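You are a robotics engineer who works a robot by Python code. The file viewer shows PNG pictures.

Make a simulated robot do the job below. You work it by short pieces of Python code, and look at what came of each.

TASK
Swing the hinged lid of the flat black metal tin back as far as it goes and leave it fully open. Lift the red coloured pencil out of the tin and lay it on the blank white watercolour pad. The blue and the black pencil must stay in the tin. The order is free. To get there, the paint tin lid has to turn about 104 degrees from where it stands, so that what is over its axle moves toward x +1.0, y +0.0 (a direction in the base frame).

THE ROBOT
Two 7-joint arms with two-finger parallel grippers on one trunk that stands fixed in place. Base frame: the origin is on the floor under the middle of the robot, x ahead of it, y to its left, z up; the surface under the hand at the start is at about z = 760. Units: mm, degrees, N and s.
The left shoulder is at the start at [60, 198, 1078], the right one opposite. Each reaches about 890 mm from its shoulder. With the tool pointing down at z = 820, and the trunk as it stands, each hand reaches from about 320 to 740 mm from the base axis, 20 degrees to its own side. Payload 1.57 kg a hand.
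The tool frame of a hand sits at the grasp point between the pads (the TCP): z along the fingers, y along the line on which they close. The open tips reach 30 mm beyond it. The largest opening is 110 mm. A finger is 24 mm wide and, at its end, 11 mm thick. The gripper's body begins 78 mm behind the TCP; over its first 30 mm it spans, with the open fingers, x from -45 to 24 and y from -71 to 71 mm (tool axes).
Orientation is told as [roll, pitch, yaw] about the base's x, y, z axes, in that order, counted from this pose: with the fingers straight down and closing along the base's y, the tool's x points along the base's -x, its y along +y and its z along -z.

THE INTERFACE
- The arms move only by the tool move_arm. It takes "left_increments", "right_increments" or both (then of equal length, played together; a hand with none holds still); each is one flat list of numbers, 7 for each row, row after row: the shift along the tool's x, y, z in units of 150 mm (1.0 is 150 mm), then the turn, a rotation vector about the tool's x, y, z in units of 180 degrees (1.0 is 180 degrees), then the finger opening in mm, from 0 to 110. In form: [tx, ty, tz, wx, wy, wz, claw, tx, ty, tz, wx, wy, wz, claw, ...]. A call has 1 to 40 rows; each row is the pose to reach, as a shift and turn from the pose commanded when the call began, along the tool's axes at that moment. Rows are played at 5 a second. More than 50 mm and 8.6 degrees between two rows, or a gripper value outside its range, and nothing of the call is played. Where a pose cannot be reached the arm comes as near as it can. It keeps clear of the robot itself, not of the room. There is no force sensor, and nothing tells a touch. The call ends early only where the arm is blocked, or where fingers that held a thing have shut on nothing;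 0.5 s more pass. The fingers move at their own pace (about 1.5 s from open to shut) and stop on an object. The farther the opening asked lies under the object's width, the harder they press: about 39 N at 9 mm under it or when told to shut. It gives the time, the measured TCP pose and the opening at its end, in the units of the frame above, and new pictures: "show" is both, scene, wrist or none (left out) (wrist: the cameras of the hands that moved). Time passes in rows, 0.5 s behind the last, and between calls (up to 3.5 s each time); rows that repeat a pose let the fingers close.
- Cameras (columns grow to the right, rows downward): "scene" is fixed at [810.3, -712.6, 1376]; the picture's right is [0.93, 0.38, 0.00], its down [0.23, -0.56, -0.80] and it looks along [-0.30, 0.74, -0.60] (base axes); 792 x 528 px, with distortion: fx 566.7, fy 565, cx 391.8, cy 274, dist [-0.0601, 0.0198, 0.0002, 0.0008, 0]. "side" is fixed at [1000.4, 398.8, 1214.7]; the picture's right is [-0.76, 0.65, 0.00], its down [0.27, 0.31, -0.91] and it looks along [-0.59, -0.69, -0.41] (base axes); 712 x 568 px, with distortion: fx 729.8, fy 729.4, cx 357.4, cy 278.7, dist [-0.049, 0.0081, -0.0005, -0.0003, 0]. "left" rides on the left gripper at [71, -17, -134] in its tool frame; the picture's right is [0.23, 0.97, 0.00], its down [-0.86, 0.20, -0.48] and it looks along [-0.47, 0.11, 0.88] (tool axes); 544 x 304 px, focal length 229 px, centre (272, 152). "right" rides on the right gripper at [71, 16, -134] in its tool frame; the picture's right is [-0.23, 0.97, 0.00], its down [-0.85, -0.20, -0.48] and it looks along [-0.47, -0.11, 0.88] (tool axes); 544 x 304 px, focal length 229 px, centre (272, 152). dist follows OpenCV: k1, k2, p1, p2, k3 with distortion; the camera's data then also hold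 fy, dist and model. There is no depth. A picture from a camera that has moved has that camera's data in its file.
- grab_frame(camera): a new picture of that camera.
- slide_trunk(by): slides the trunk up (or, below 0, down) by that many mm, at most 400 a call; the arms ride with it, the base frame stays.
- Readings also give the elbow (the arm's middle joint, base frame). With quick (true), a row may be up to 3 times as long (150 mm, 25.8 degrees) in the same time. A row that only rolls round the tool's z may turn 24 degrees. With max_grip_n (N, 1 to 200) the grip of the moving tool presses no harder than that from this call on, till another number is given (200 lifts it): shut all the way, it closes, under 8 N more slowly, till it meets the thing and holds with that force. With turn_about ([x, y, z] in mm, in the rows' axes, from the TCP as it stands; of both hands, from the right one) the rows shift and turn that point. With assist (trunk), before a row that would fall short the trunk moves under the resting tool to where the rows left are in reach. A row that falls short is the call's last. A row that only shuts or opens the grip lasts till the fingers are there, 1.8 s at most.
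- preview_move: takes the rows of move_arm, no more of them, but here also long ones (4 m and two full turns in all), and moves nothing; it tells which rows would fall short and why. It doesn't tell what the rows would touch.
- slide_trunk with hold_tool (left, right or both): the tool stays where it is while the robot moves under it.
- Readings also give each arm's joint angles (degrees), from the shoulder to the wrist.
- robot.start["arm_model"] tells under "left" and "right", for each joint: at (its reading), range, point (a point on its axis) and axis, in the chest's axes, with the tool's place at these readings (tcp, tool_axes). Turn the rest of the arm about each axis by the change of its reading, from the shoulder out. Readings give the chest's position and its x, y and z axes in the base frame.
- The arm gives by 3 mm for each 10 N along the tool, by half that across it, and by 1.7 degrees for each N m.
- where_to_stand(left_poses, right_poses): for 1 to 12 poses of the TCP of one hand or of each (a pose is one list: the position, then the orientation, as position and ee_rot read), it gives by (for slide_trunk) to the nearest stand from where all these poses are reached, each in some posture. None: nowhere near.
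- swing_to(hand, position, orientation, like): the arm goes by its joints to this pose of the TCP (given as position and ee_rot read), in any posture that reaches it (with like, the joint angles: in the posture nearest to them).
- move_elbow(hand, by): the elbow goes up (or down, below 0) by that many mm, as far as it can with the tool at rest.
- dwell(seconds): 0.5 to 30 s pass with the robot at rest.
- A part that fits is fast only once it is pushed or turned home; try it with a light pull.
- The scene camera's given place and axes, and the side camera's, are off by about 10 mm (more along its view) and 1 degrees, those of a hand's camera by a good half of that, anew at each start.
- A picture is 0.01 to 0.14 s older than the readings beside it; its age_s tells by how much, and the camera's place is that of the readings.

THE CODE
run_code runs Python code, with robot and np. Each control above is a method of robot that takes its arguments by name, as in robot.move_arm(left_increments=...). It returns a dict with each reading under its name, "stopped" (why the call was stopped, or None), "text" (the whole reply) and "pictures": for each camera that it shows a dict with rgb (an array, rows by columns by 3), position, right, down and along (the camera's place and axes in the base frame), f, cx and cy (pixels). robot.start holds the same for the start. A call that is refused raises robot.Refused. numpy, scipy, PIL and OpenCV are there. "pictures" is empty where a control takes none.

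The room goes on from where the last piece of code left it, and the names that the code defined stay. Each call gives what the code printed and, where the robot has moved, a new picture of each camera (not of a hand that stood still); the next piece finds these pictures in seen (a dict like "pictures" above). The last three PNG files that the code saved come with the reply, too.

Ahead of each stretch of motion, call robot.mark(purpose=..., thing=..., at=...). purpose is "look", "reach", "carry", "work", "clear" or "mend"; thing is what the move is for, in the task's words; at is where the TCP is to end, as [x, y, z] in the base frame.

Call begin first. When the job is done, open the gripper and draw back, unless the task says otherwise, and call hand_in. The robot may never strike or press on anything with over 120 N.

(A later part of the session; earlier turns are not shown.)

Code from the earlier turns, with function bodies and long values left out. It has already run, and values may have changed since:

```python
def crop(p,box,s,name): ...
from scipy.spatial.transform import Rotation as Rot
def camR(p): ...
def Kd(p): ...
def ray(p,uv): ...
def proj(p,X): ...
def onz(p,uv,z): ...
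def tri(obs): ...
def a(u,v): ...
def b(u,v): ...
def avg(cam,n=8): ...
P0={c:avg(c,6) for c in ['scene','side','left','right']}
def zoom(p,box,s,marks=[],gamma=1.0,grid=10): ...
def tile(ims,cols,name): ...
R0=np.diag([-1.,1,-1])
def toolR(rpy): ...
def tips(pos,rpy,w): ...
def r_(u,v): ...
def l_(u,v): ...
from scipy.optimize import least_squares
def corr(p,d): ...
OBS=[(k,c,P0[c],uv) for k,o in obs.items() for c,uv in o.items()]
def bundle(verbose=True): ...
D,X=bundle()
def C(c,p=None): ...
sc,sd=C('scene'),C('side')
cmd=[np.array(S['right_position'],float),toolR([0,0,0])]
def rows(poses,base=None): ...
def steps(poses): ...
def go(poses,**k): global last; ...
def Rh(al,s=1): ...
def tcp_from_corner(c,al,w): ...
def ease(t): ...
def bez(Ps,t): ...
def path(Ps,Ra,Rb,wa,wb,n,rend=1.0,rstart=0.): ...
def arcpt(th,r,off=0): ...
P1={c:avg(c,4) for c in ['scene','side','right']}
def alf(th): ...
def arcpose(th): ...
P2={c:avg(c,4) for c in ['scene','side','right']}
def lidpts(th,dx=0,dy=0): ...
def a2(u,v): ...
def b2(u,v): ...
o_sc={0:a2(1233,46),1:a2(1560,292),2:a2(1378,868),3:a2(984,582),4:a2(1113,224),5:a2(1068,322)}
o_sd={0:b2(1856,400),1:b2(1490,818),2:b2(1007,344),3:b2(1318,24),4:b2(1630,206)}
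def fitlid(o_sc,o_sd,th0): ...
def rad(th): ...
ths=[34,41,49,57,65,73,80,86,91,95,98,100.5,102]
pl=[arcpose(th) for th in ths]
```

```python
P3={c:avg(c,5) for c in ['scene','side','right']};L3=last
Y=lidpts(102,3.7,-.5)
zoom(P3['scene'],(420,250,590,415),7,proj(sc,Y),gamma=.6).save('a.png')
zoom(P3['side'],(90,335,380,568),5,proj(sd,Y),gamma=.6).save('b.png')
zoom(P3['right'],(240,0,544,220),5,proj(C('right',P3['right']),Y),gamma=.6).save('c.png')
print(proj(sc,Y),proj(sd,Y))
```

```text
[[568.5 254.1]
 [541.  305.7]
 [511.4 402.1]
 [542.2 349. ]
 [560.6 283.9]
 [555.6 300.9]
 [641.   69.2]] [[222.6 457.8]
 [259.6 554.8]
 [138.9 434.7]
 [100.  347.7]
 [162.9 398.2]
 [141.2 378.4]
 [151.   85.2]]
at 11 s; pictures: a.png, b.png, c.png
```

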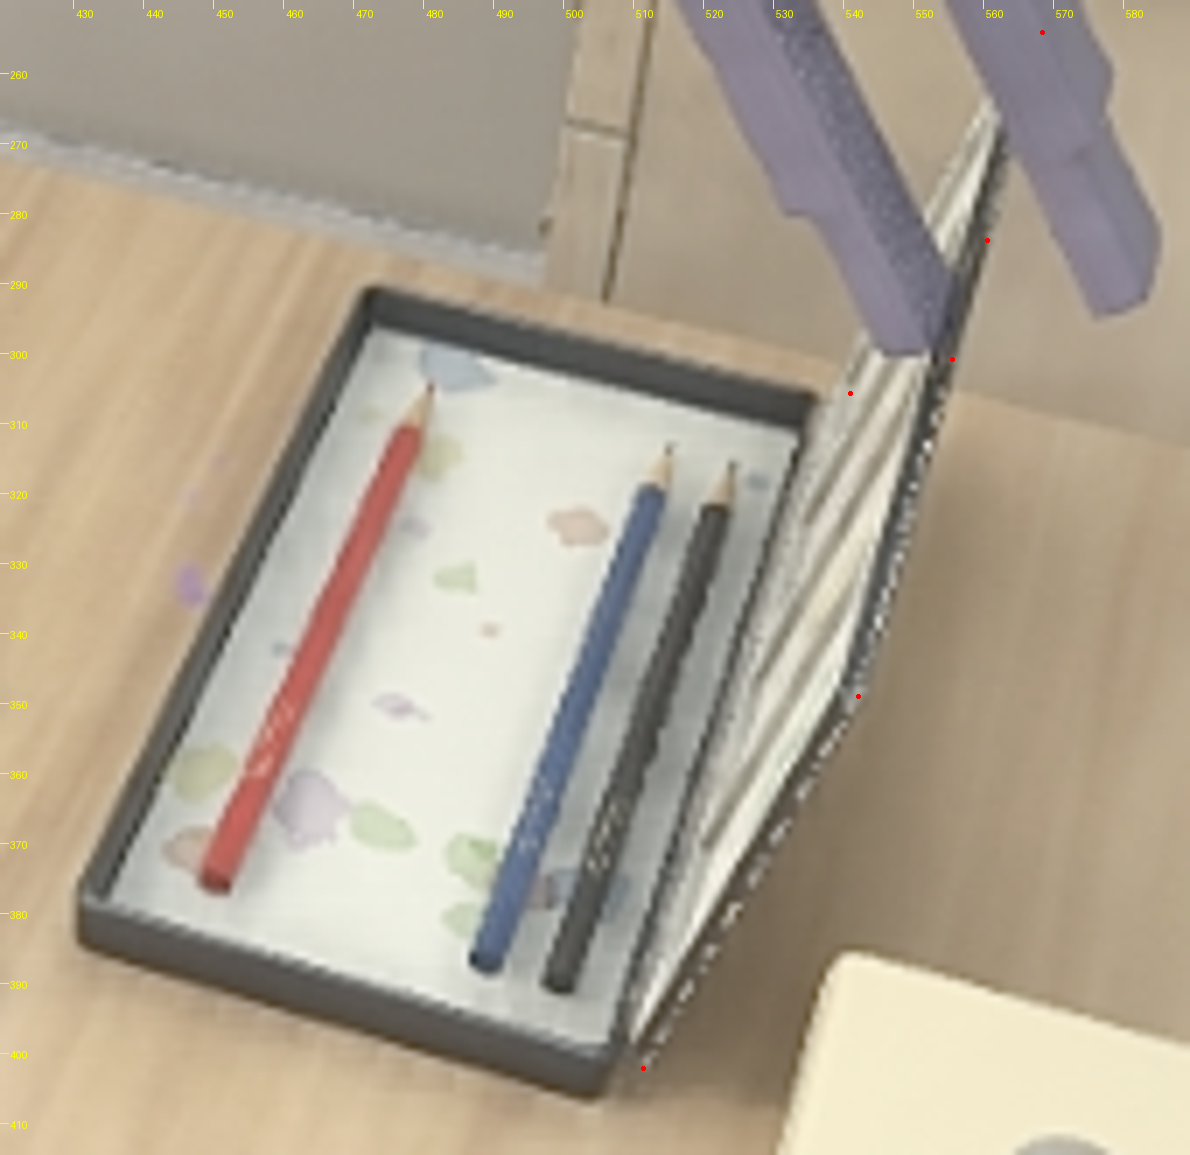

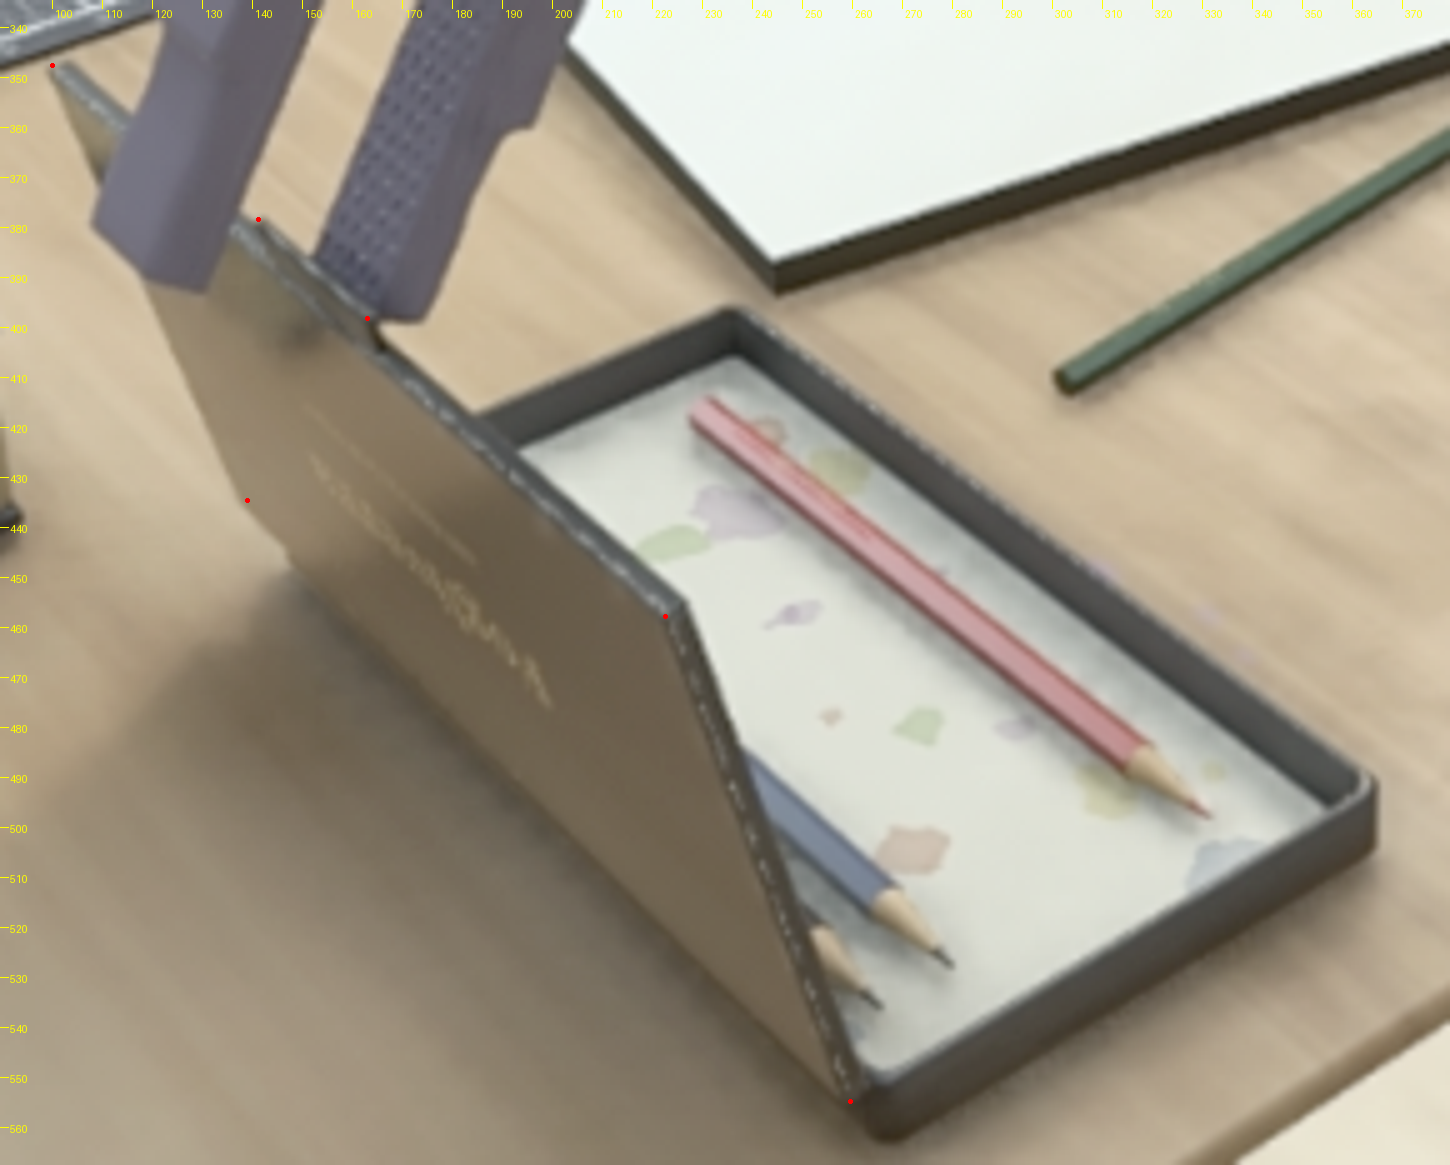

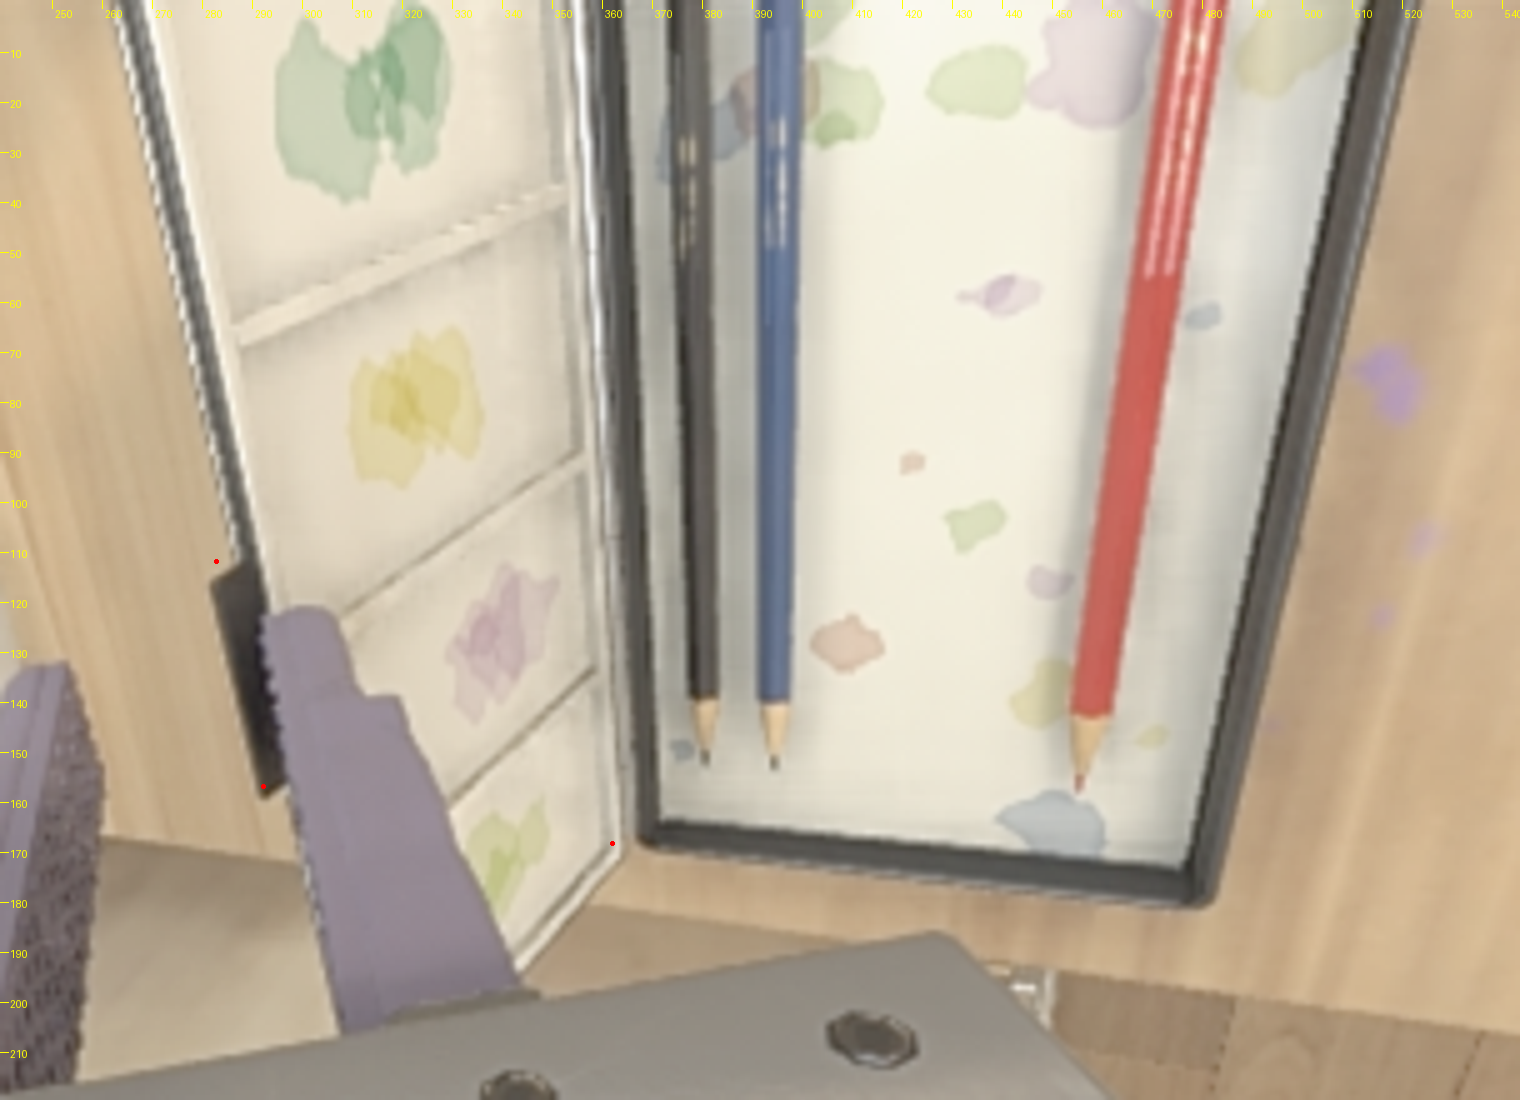

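```python
robot.mark(purpose='work',thing='hinged lid of the black tin',at=arcpose(105.7)[0].round(1).tolist())
go([arcpose(th) for th in (103.5,104.8,105.7)])
P4={c:avg(c,5) for c in ['scene','side','right']};L4=last
Y=lidpts(104,3.7,-.5)
zoom(P4['scene'],(420,250,590,415),7,proj(sc,Y),gamma=.6).save('a.png')
zoom(P4['side'],(90,335,380,568),5,proj(sd,Y),gamma=.6).save('b.png')
```

```text
time: 12.3
left_position: [456.0, 72.3, 1106.5]
left_ee_rot: [0.0, 0.2, 0.0]
left_gripper_width: 109.8
left_joint angles: [-62.0, 19.9, -41.9, 92.7, -5.7, 79.6, 22.4]
left_elbow: [141.2, 196.7, 1376.8]
right_position: [799.7, -89.3, 918.1]
right_ee_rot: [-31.0, 0.1, 90.0]
right_gripper_width: 30.3
right_joint angles: [-4.6, 67.2, 17.0, 43.6, -51.1, 49.5, -60.9]
right_elbow: [353.0, -196.7, 1174.3]
right joints allow a turn about the tool's z of: [250.0, -110.0]
trunk travel left (down, up): [-526.0, 64.0]
chest position: [2.7, 0.4, 1077.2]
chest axes: [[1.0, 0.0, -0.0021], [0.0, 1.0, 0.0], [0.0021, 0.0, 1.0]]
aim [801.1 -90.3 917.4] [-30.9   0.   90. ]
at 12 s; pictures: scene, right, side, a.png, b.png
```

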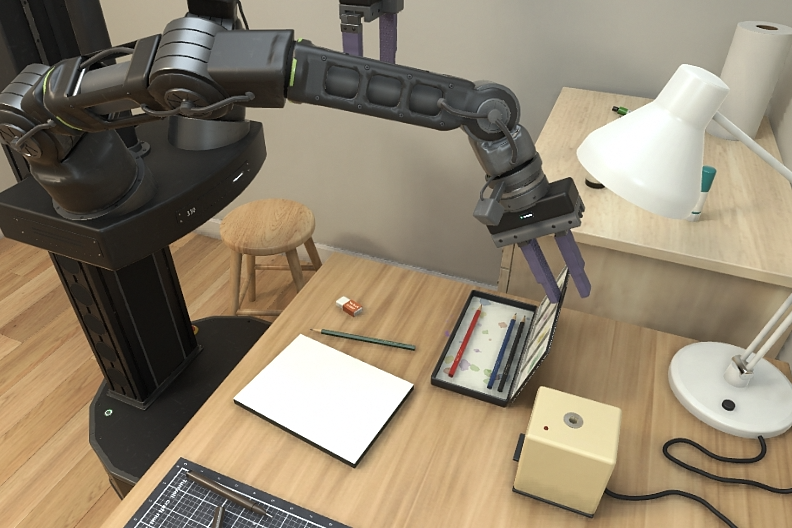

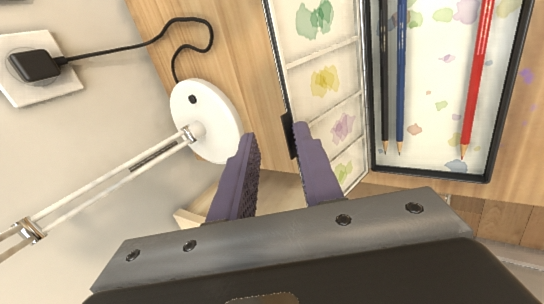

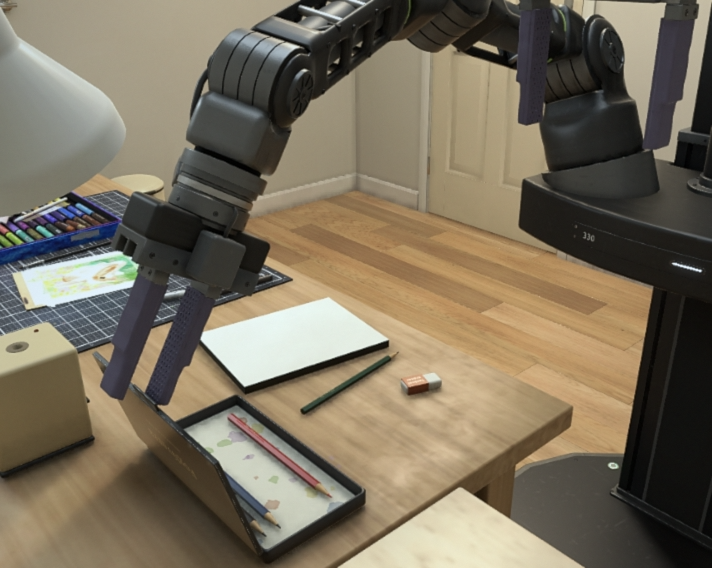

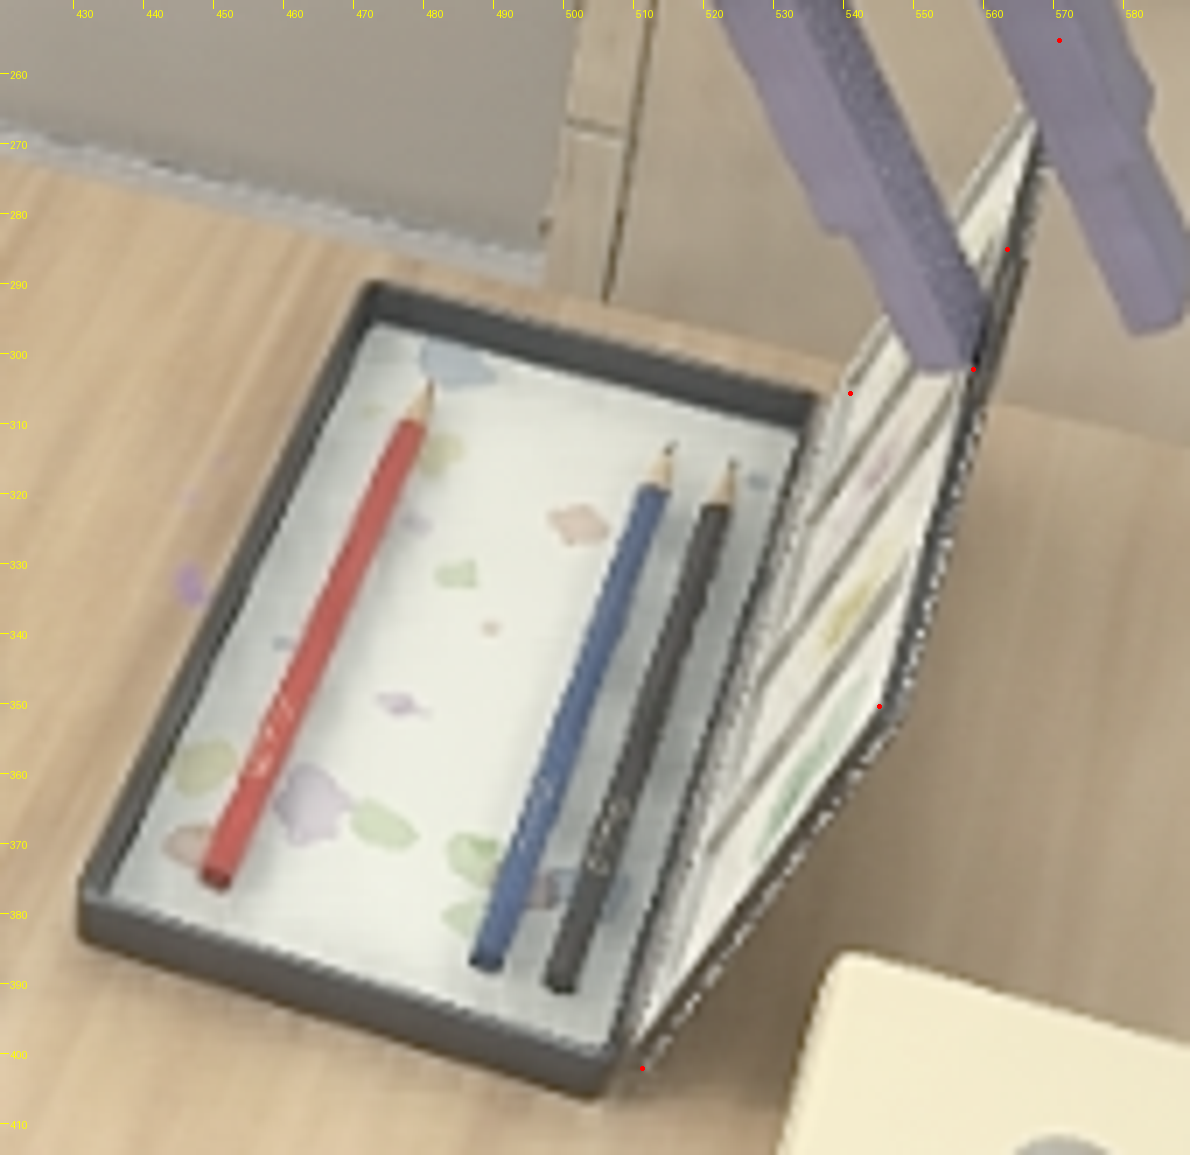

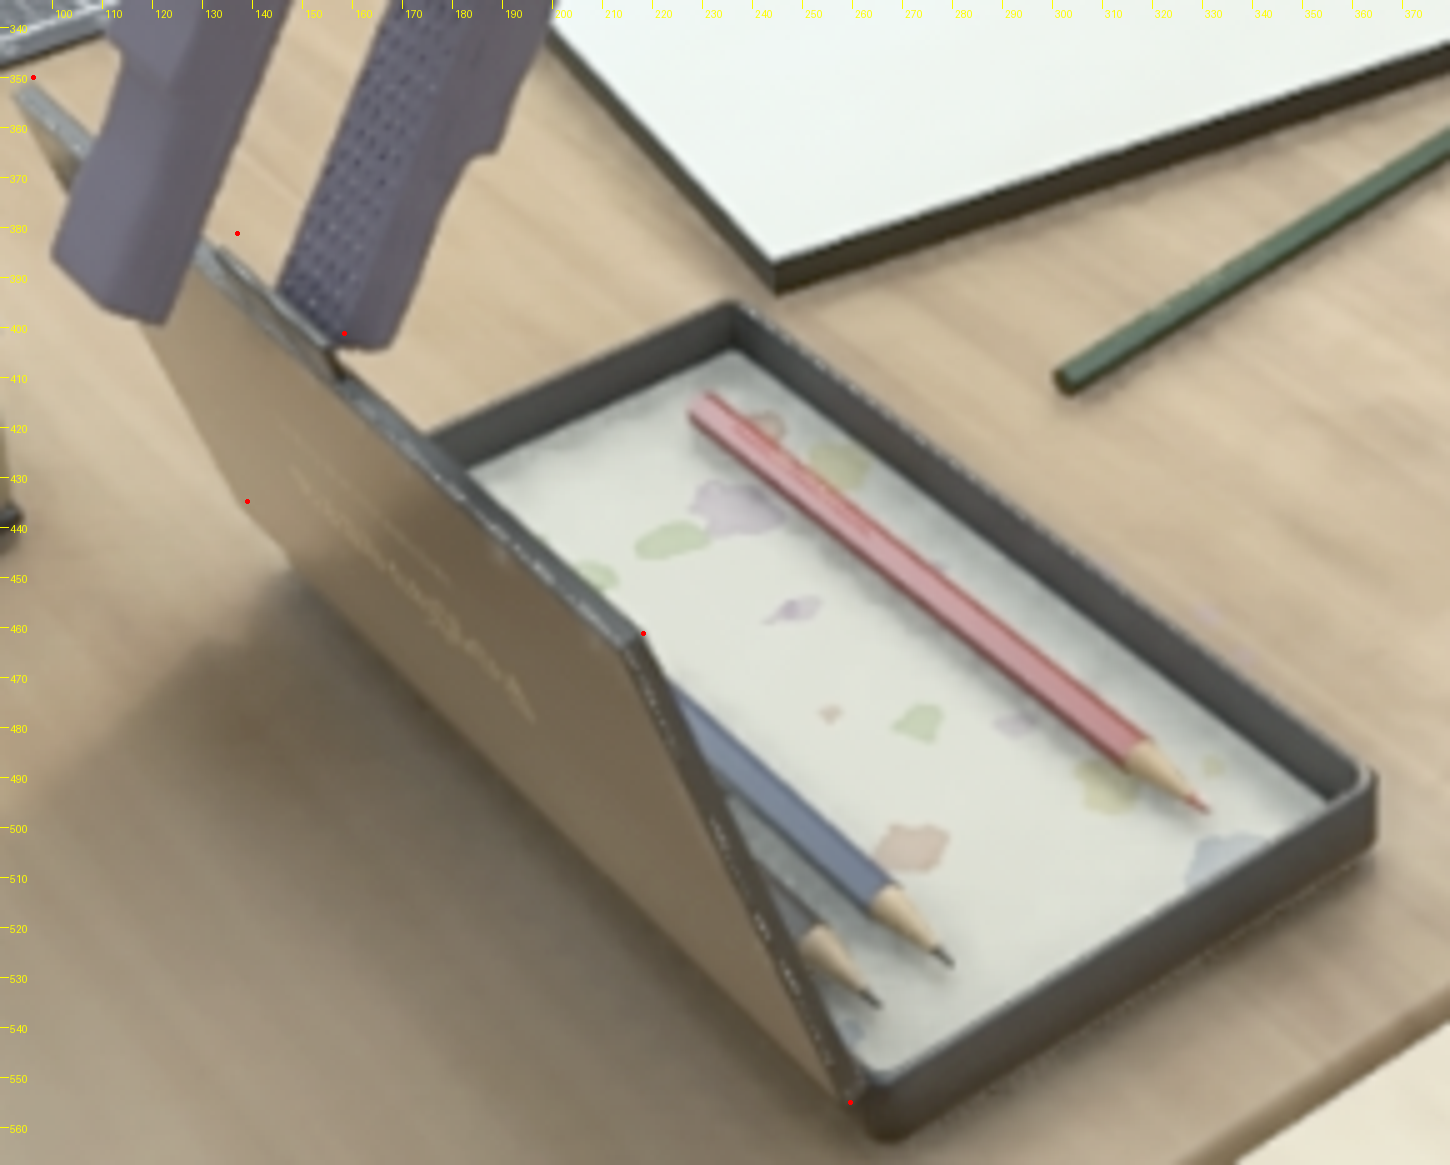

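```python
def a3(u,v): return (420+u/7-.5,250+v/7-.5)
def b3(u,v): return (90+u/5-.5,335+v/5-.5)
def c3(u,v): return (240+u/5-.5,v/5-.5)
def c2(u,v): return (225+u/5-.5,v/5-.5)
new={'red tip':[('scene',P3,a3(432,382)),('side',P3,b3(1213,819)),('right',P3,c3(1079,792)),('right',P2,c2(578,876))],
'red neck':[('scene',P3,a3(409,429)),('side',P3,b3(1140,760)),('right',P3,c3(1091,713)),('right',P2,c2(567,808))],
'red end':[('scene',P3,a3(215,884)),('side',P3,b3(702,412)),('right',P2,c2(473,30))],
'blue tip':[('scene',P3,a3(671,443)),('side',P3,b3(953,966)),('right',P3,c3(774,769))],
'black tip':[('scene',P3,a3(734,461)),('side',P3,b3(881,1007)),('right',P3,c3(706,765))],
'spot1':[('scene',P3,a3(490,630)),('side',P3,b3(831,716)),('right',P3,c3(912,463)),('right',P2,c2(423,560))],
'spot2':[('scene',P3,a3(579,526)),('side',P3,b3(914,849)),('right',P3,c3(847,644))],
'spot3':[('scene',P3,a3(457,579)),('side',P3,b3(921,724)),('right',P3,c3(974,523)),('right',P2,c2(471,622))],
'spot4':[('scene',P3,a3(399,707)),('side',P3,b3(792,613)),('right',P3,c3(1001,293)),('right',P2,c2(442,422))],
'desk spot':[('scene',P3,a3(189,583)),('right',P3,c3(1392,380)),('right',P2,c2(713,540))]}
for k,l in new.items():
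    for c,PP,uv in l: OBS.append((k,c,PP[c],uv))
OBS+=[('tab right','right',P1['right'],(278,110)),('tab left','right',P1['right'],(286.7,152))]
Xold=X;Dold=D;scold,sdold=sc,sd
D,X=bundle();sc,sd=C('scene'),C('side')
r3=C('right',P3['right'])
for z in (777,):
    print('front wall top inner',onz(r3,c3(1377,50),z),onz(r3,c3(1199,860),z),'outer',onz(r3,c3(1405,50),z),onz(r3,c3(1220,860),z))
    print('side top',onz(sd,b3(1050,530),z),onz(sd,b3(1350,757),z))
zf=np.mean([X['spot%d'%i][2] for i in (1,2,3,4)]);print(zf)
print('floor edge',onz(r3,c3(1345,50),zf),onz(r3,c3(1182,860),zf),onz(sd,b3(738,355),zf),onz(sd,b3(1325,808),zf),onz(sc,a3(374,330),zf),onz(sc,a3(108,897),zf))
print('dia',np.linalg.norm(onz(r3,c3(1114,400),770)-onz(r3,c3(1165,400),770)))
```

```text
scene [-3.09, 4.75, 0.1, 0.23, -0.18, 0.44]
side [3.27, 0.54, -2.35, -0.36, -0.12, -0.57]
right [-3.45, -2.7, -5.53, -0.3, -0.02, -0.4]
left [0.32, 3.67, 3.88, -0.06, -0.33, 0.57]
lid front left [653.9  18.6 782.2] [0.6 0.5 0.6]
lid back left [764.9  19.  782.2] [0.6 0.7 0.6]
lid back right [ 764.8 -195.2  782. ] [0.6 0.8 0.6]
lid front right [ 653.5 -196.   781.7] [0.6 0.6 0.6]
tab left [646.1 -69.3 780.9] [0.6 0.5 0.5]
tab right [ 645.8 -108.5  780.1] [0.6 0.5 0.5]
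pad1 [ 442.8 -181.8  770.7] [0.6 0.6 0.6]
pad2 [ 639.5 -210.5  770.6] [0.6 0.6 0.6]
pad3 [ 617.4 -358.7  770.6] [0.6 0.6 0.6]
pad4 [ 421.2 -329.6  770.6] [0.7 0.6 0.6]
table corner [382.7  49.2 760.3] [0.6 0.6 0.8]
pencil tip [ 446.9 -160.5  763.6] [0.6 0.6 0.7]
red tip [680.6  -3.6 768.3] [0.5 0.5 0.6]
red neck [680.9 -23.4 769.6] [0.5 0.5 0.6]
red end [ 682.2 -171.3  768.7] [0.5 0.5 0.6]
blue tip [737.6  -4.2 768.4] [0.5 0.5 0.7]
black tip [752.5  -4.2 768.4] [0.5 0.5 0.7]
spot1 [714.4 -76.1 765.2] [0.5 0.4 0.6]
spot2 [724.  -35.9 765. ] [0.5 0.5 0.7]
spot3 [703.2 -62.9 765.3] [0.5 0.5 0.6]
spot4 [ 702.7 -107.   765.5] [0.5 0.4 0.6]
desk spot [648.3 -84.9 763.1] [0.5 0.5 0.7]
res 1.3171473580661086 0.3380993769696494 [-0.5  0.4 -0.3  0.5  0.5  0.5  0.4  0.3 -0.5 -0.4 -0.4 -0.2  0.2  0.  -0.1  0.3 -0.2  1.  -1.2  0.2  0.3  0.6 -0.4 -0.6]
front wall top inner [ 661.9 -137.1  777. ] [661.    4.4 777. ] outer [ 658.9 -136.4  777. ] [658.   4. 777.]
side top [657.9 -82.  777. ] [658.   8. 777.]
765.2504920827557
floor edge [ 663.3 -136.6  765.3] [661.5  12.7 765.3] [ 662.  -190.6  765.3] [661.5   5.  765.3] [662.3  13.5 765.3] [ 661.9 -182.9  765.3]
dia 7.03506214034497
at 12 s; pictures: none, as the robot has not moved
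```

```python
def eul(R): return list(Rot.from_matrix(R@R0.T).as_euler('xyz',degrees=True))
Gy=-92.
def gp(al,x=682.,z=766.5): return np.array([x,Gy,z])-30*Rh(al)[:,2]
for al in (90,88,86,84,82,80):
    g=gp(al);up=g-Rh(al)[:,2]*22
    pl=path([cmd[0],cmd[0]+[-50,0,35],up-Rh(al)[:,2]*90,up],cmd[1],Rh(al),30,14,12,1.0)
    print(al,robot.where_to_stand(right_poses=[list(g)+eul(Rh(al)),list(up)+eul(Rh(al))])['text'],'|',robot.preview_move(right_increments=rows(pl+[(g,Rh(al),14)]))['text'])
```

```text
90 by: None | every row is in reach
88 by: None | every row is in reach
86 by: 0.0 | every row is in reach
84 by: 0.0 | every row is in reach
82 by: 0.0 | every row is in reach
80 by: 0.0 | every row is in reach
at 12 s; pictures: scene, side
```

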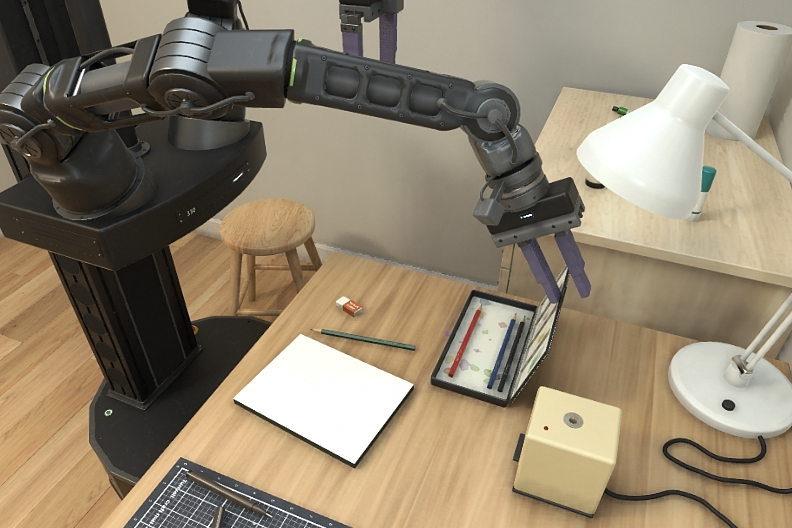

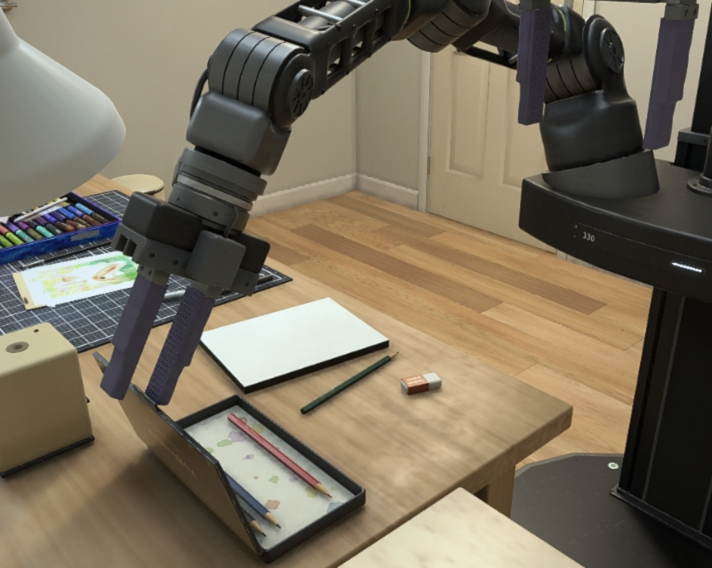

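```python
Rg=Rot.from_euler('z',0.55,degrees=True).as_matrix()@Rh(86)
bias=np.array([-1.3,1.2,1.6])
g=np.array([682.,Gy,766.5])-30*Rg[:,2]
up=g-bias+[0,0,18]
pl=path([cmd[0],cmd[0]+[-45,0,62],up+[-3,0,130],up],cmd[1],Rg,30,14,15,.9,.15)
tabtop=np.array([802.,893])
ok=True
for p,R,w in pl:
    f=p+R@np.array([0,-w/2,30]);wr=p-243*R[:,2]
    print(p,'upper tip',f[[0,2]],round(np.linalg.norm(f[[0,2]]-tabtop)),'wrist',wr[[0,2]])
    ok&=np.linalg.norm(f[[0,2]]-tabtop)>15 and wr[0]<692
pv=robot.preview_move(right_increments=rows(pl))['text'];print(steps(pl),pv,ok)
if ok and pv.startswith('every'):
    robot.mark(purpose='reach',thing='red coloured pencil',at=g.round(1).tolist())
    go(pl)
    P5={c:avg(c,5) for c in ['scene','side','right']};L5=last
    t5=tips(last['right_position'],last['right_ee_rot'],last['right_gripper_width']);print(t5)
    ax=np.linspace(X['red tip'],X['red end'],12)
    zoom(P5['right'],(200,40,360,210),6,np.r_[proj(C('right',P5['right']),t5),proj(C('right',P5['right']),ax)],gamma=.6).save('a.png')
    zoom(P5['side'],(90,335,380,568),5,proj(sd,np.r_[t5,ax]),gamma=.6).save('b.png')
    zoom(P5['scene'],(420,250,590,415),7,proj(sc,np.r_[t5,ax]),gamma=.6).save('c.png')
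```

```text
[799.3 -90.3 919.7] upper tip [827.  901.3] 26 wrist [ 674.4 1128.2]
[794.3 -90.3 925.8] upper tip [821.3 907. ] 24 wrist [ 669.3 1134.2]
[786.1 -90.4 933.6] upper tip [812.3 914.2] 24 wrist [ 662.4 1142.7]
[775.  -90.5 941. ] upper tip [800.  920.6] 28 wrist [ 656.4 1153.1]
[761.4 -90.8 945.9] upper tip [785.  924.2] 36 wrist [ 651.5 1162.6]
[746.3 -91.1 946.5] upper tip [768.  923.3] 46 wrist [ 647.6 1168.5]
[730.7 -91.5 941.7] upper tip [750.3 917. ] 57 wrist [ 645.2 1169.2]
[715.9 -92.  931.1] upper tip [733.2 905. ] 70 wrist [ 644.8 1163.5]
[703.1 -92.4 915.2] upper tip [718.1 887.9] 84 wrist [ 646.5 1151.5]
[693.2 -92.7 895. ] upper tip [705.8 866.8] 100 wrist [ 650.2 1134.2]
[686.5 -93.  872.6] upper tip [697.3 843.7] 116 wrist [ 655.2 1113.6]
[682.8 -93.1 850.4] upper tip [692.5 821.1] 131 wrist [ 660.3 1092.3]
[681.3 -93.2 831.1] upper tip [690.5 801.7] 144 wrist [ 663.7 1073.5]
[681.1 -93.2 817.8] upper tip [690.2 788.3] 153 wrist [ 664.2 1060.2]
[681.2 -93.2 812.8] upper tip [690.3 783.4] 157 wrist [ 664.3 1055.2]
(np.float64(23.412655921144225), np.float64(3.56809877243535)) every row is in reach True
time: 15.6
left_position: [456.1, 72.3, 1106.6]
left_ee_rot: [0.0, 0.2, 0.0]
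left_gripper_width: 109.8
left_joint angles: [-62.0, 19.8, -41.9, 92.7, -5.7, 79.6, 22.4]
left_elbow: [142.1, 198.1, 1377.5]
right_position: [679.9, -92.6, 814.1]
right_ee_rot: [-3.9, 0.0, 90.6]
right_gripper_width: 13.2
right_joint angles: [-0.8, 69.5, 17.6, 51.4, -41.2, 64.9, -64.5]
right_elbow: [359.4, -211.1, 1153.1]
right joints allow a turn about the tool's z of: [260.0, -110.0]
trunk travel left (down, up): [-526.0, 64.0]
chest position: [2.8, 0.3, 1077.2]
chest axes: [[1.0, 0.0, -0.0022], [0.0, 1.0, 0.0001], [0.0022, -0.0001, 1.0]]
aim [681.2 -93.2 812.8] [-4.   0.  90.5]
[[ 688.4  -80.5  784.6]
 [ 688.7 -104.5  784.6]
 [ 699.4  -80.4  785.4]
 [ 699.6 -104.4  785.4]
 [ 675.2  -80.6  783.7]
 [ 675.5 -104.6  783.7]
 [ 664.3  -80.8  783. ]
 [ 664.5 -104.8  783. ]]
at 16 s; pictures: scene, right, side, a.png, b.png, c.png
```

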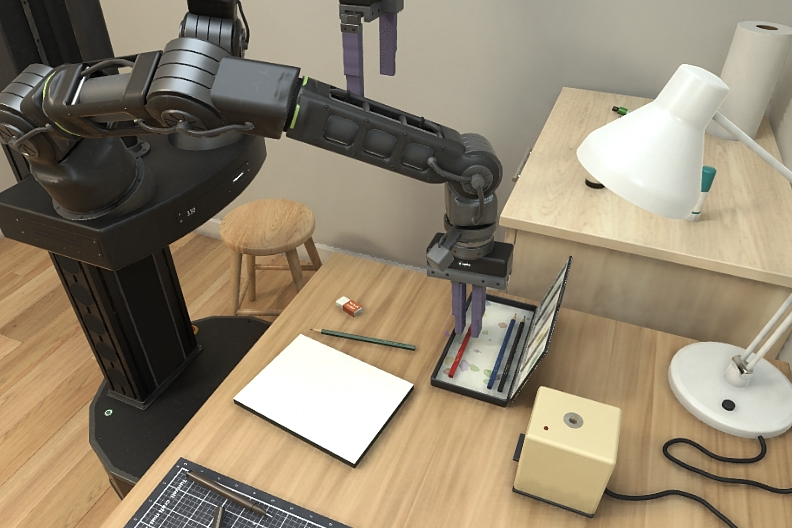

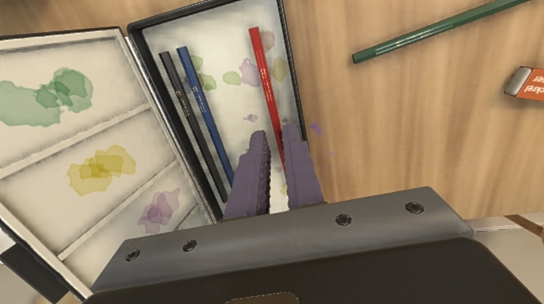

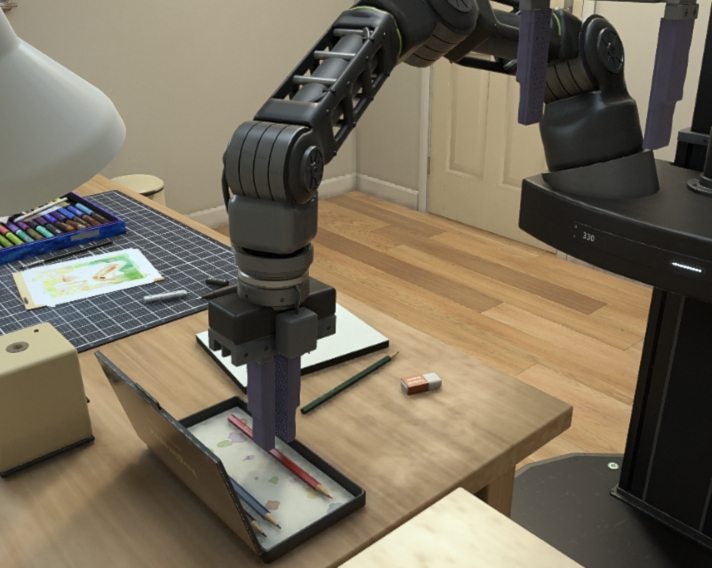

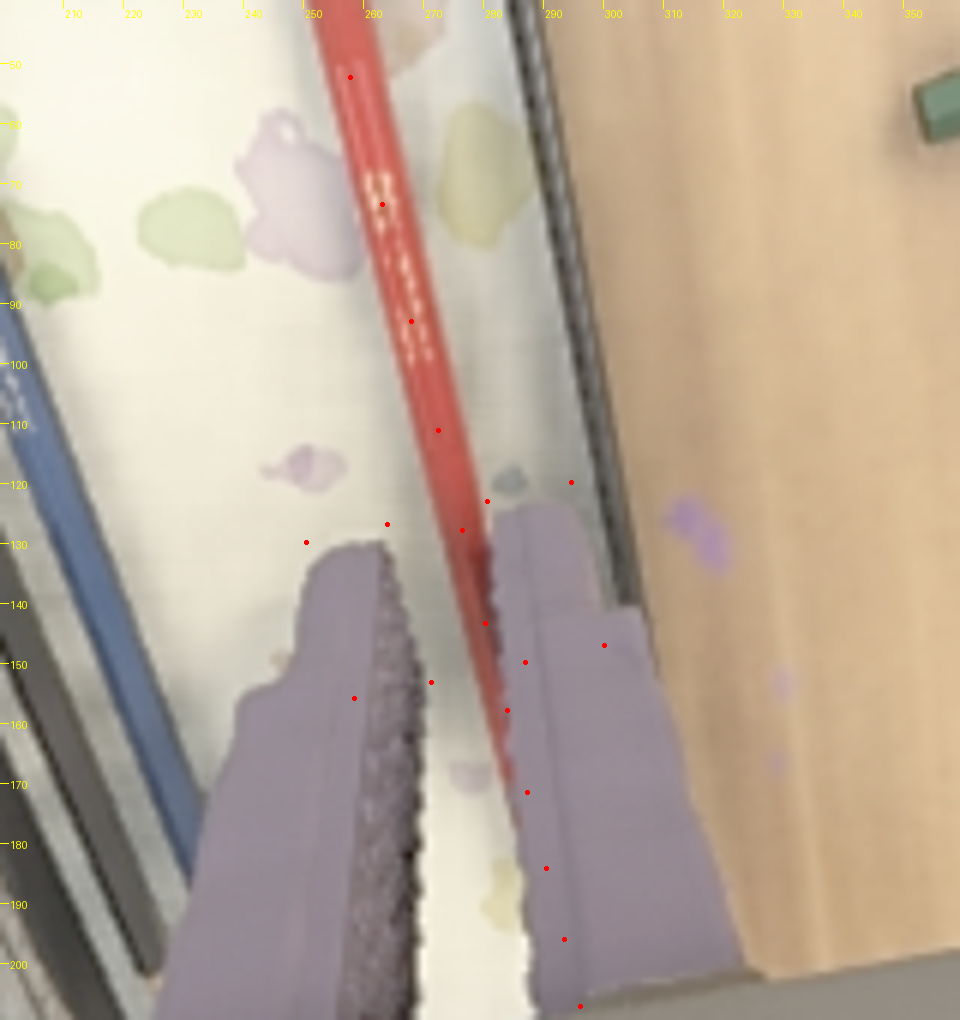

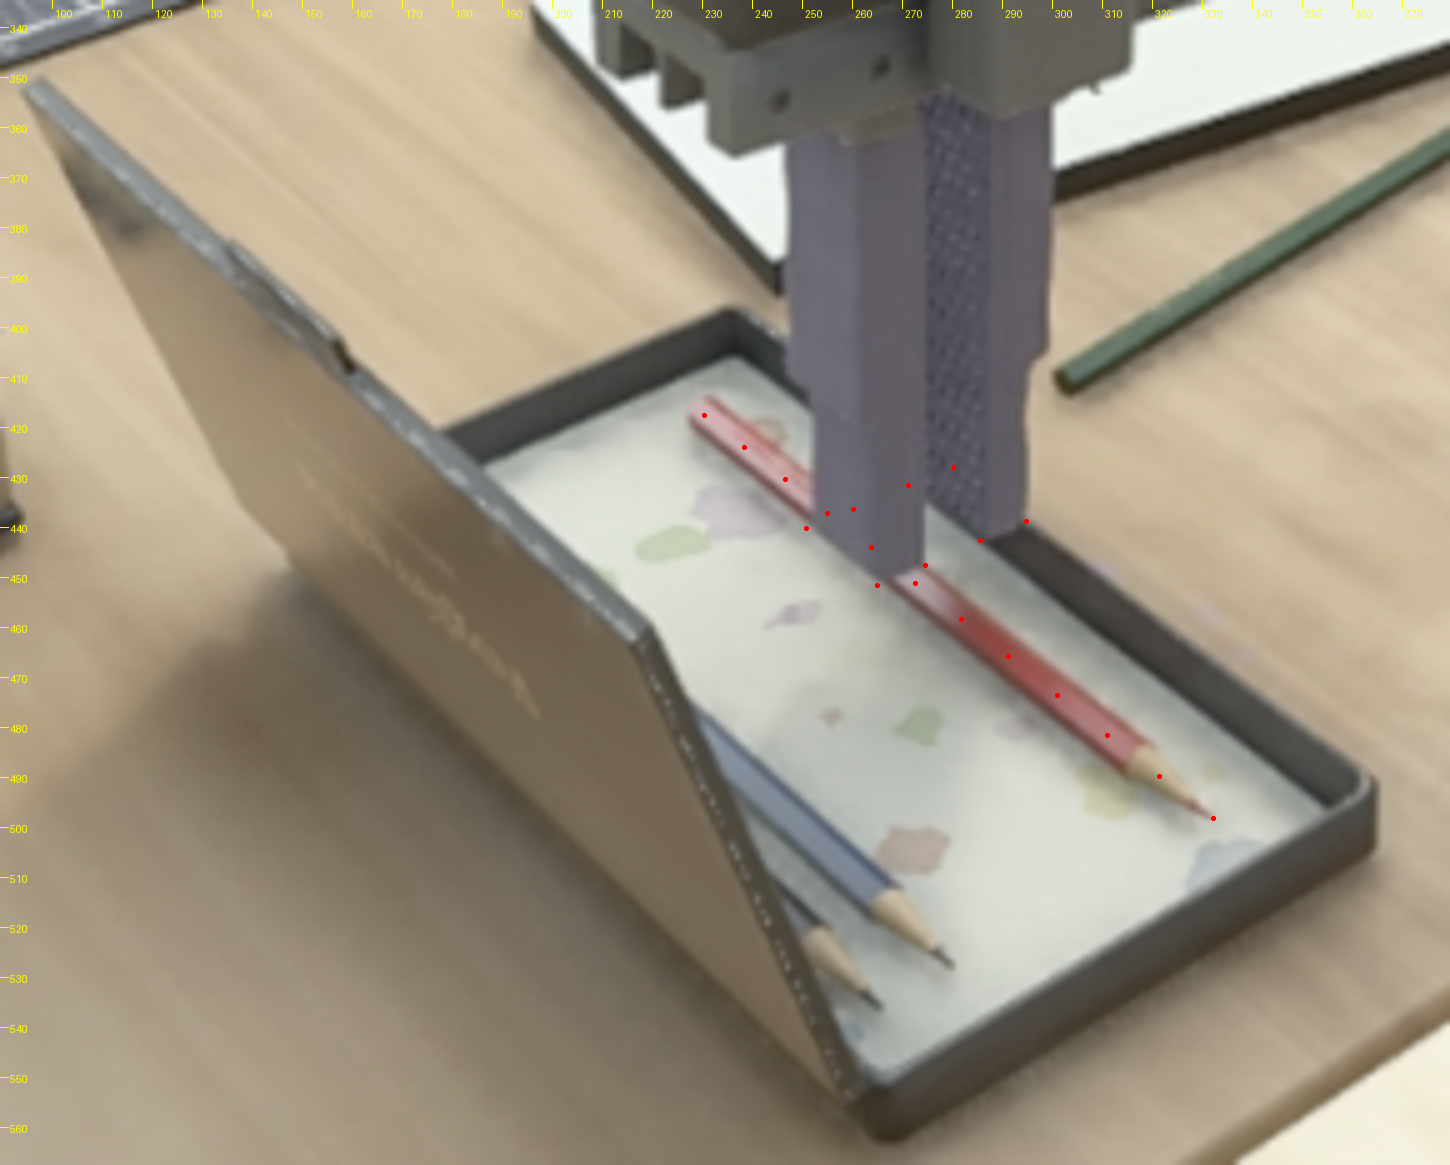

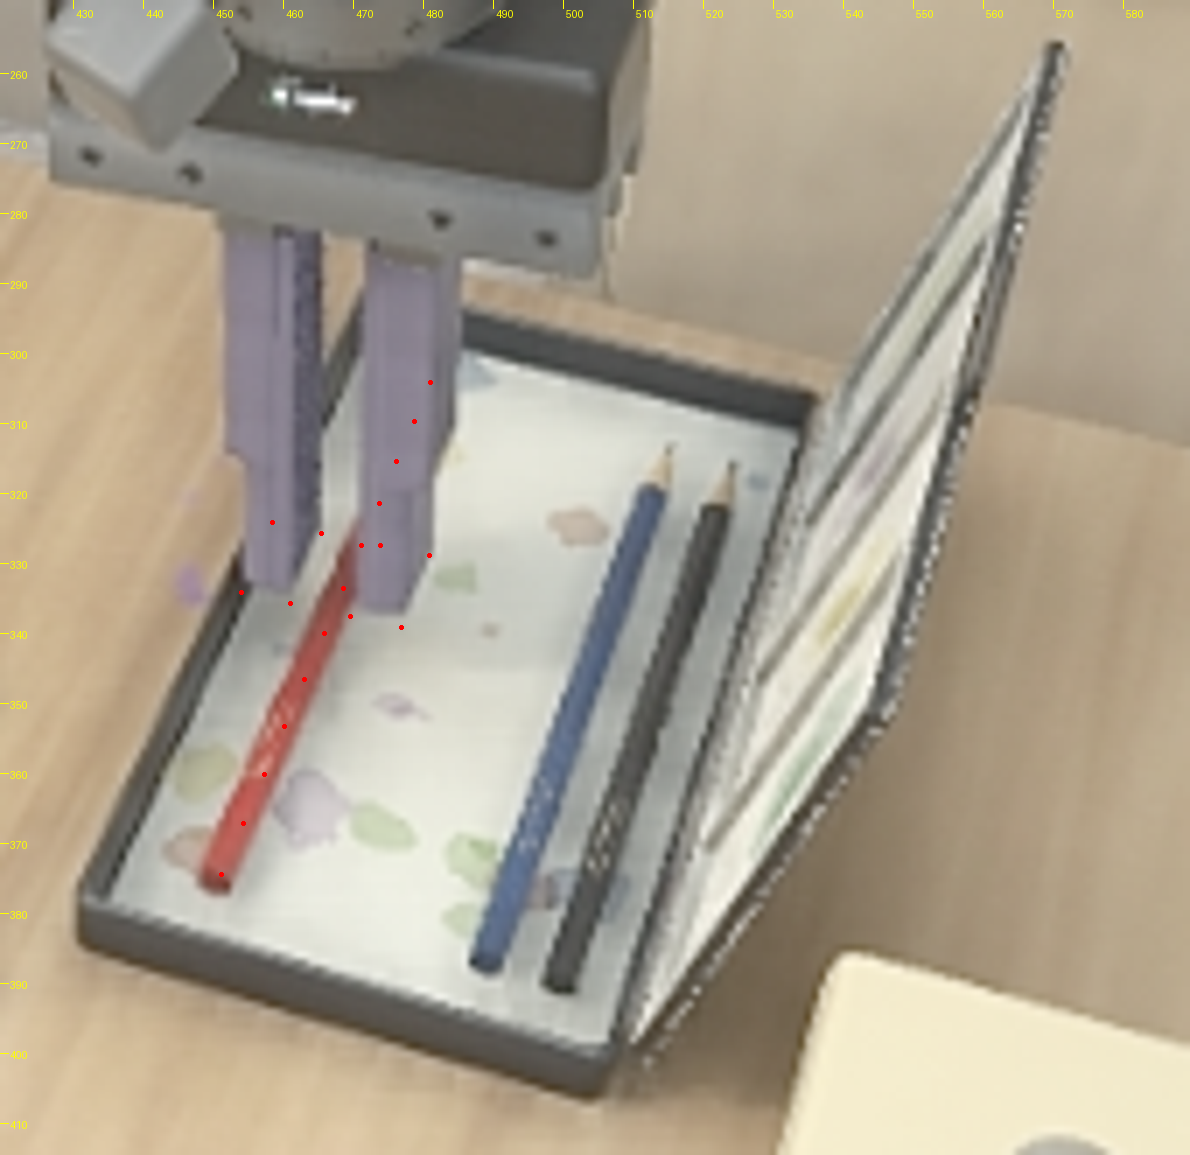

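```python
gc=up+[-0.3,0,-18.2]
robot.mark(purpose='reach',thing='red coloured pencil',at=g.round(1).tolist())
go([(up+(gc-up)*t,Rg,14) for t in (.3,.65,.9,1)]+[(gc,Rg,0)],max_grip_n=15)
P6={c:avg(c,3) for c in ['scene','side','right']};L6=last
zoom(P6['right'],(200,10,360,210),5,gamma=.6).save('a.png')
zoom(P6['side'],(200,380,380,520),6,gamma=.6).save('b.png')
```

```text
time: 18.0
left_position: [456.1, 72.2, 1106.6]
left_ee_rot: [0.0, 0.2, 0.0]
left_gripper_width: 109.8
left_joint angles: [-62.0, 19.9, -41.9, 92.7, -5.7, 79.6, 22.4]
left_elbow: [143.1, 199.0, 1380.2]
right_position: [679.3, -92.8, 797.2]
right_ee_rot: [-3.8, -0.1, 90.5]
right_gripper_width: 6.6
right_joint angles: [-0.5, 71.2, 17.1, 50.8, -41.4, 63.7, -64.6]
right_elbow: [363.6, -208.3, 1145.6]
right joints allow a turn about the tool's z of: [260.0, -110.0]
trunk travel left (down, up): [-526.0, 64.0]
chest position: [2.7, 0.3, 1077.2]
chest axes: [[1.0, 0.0, -0.0022], [0.0, 1.0, 0.0001], [0.0022, -0.0001, 1.0]]
aim [680.9 -93.2 794.6] [-4.   0.  90.5]
at 18 s; pictures: scene, right, side, a.png, b.png
```

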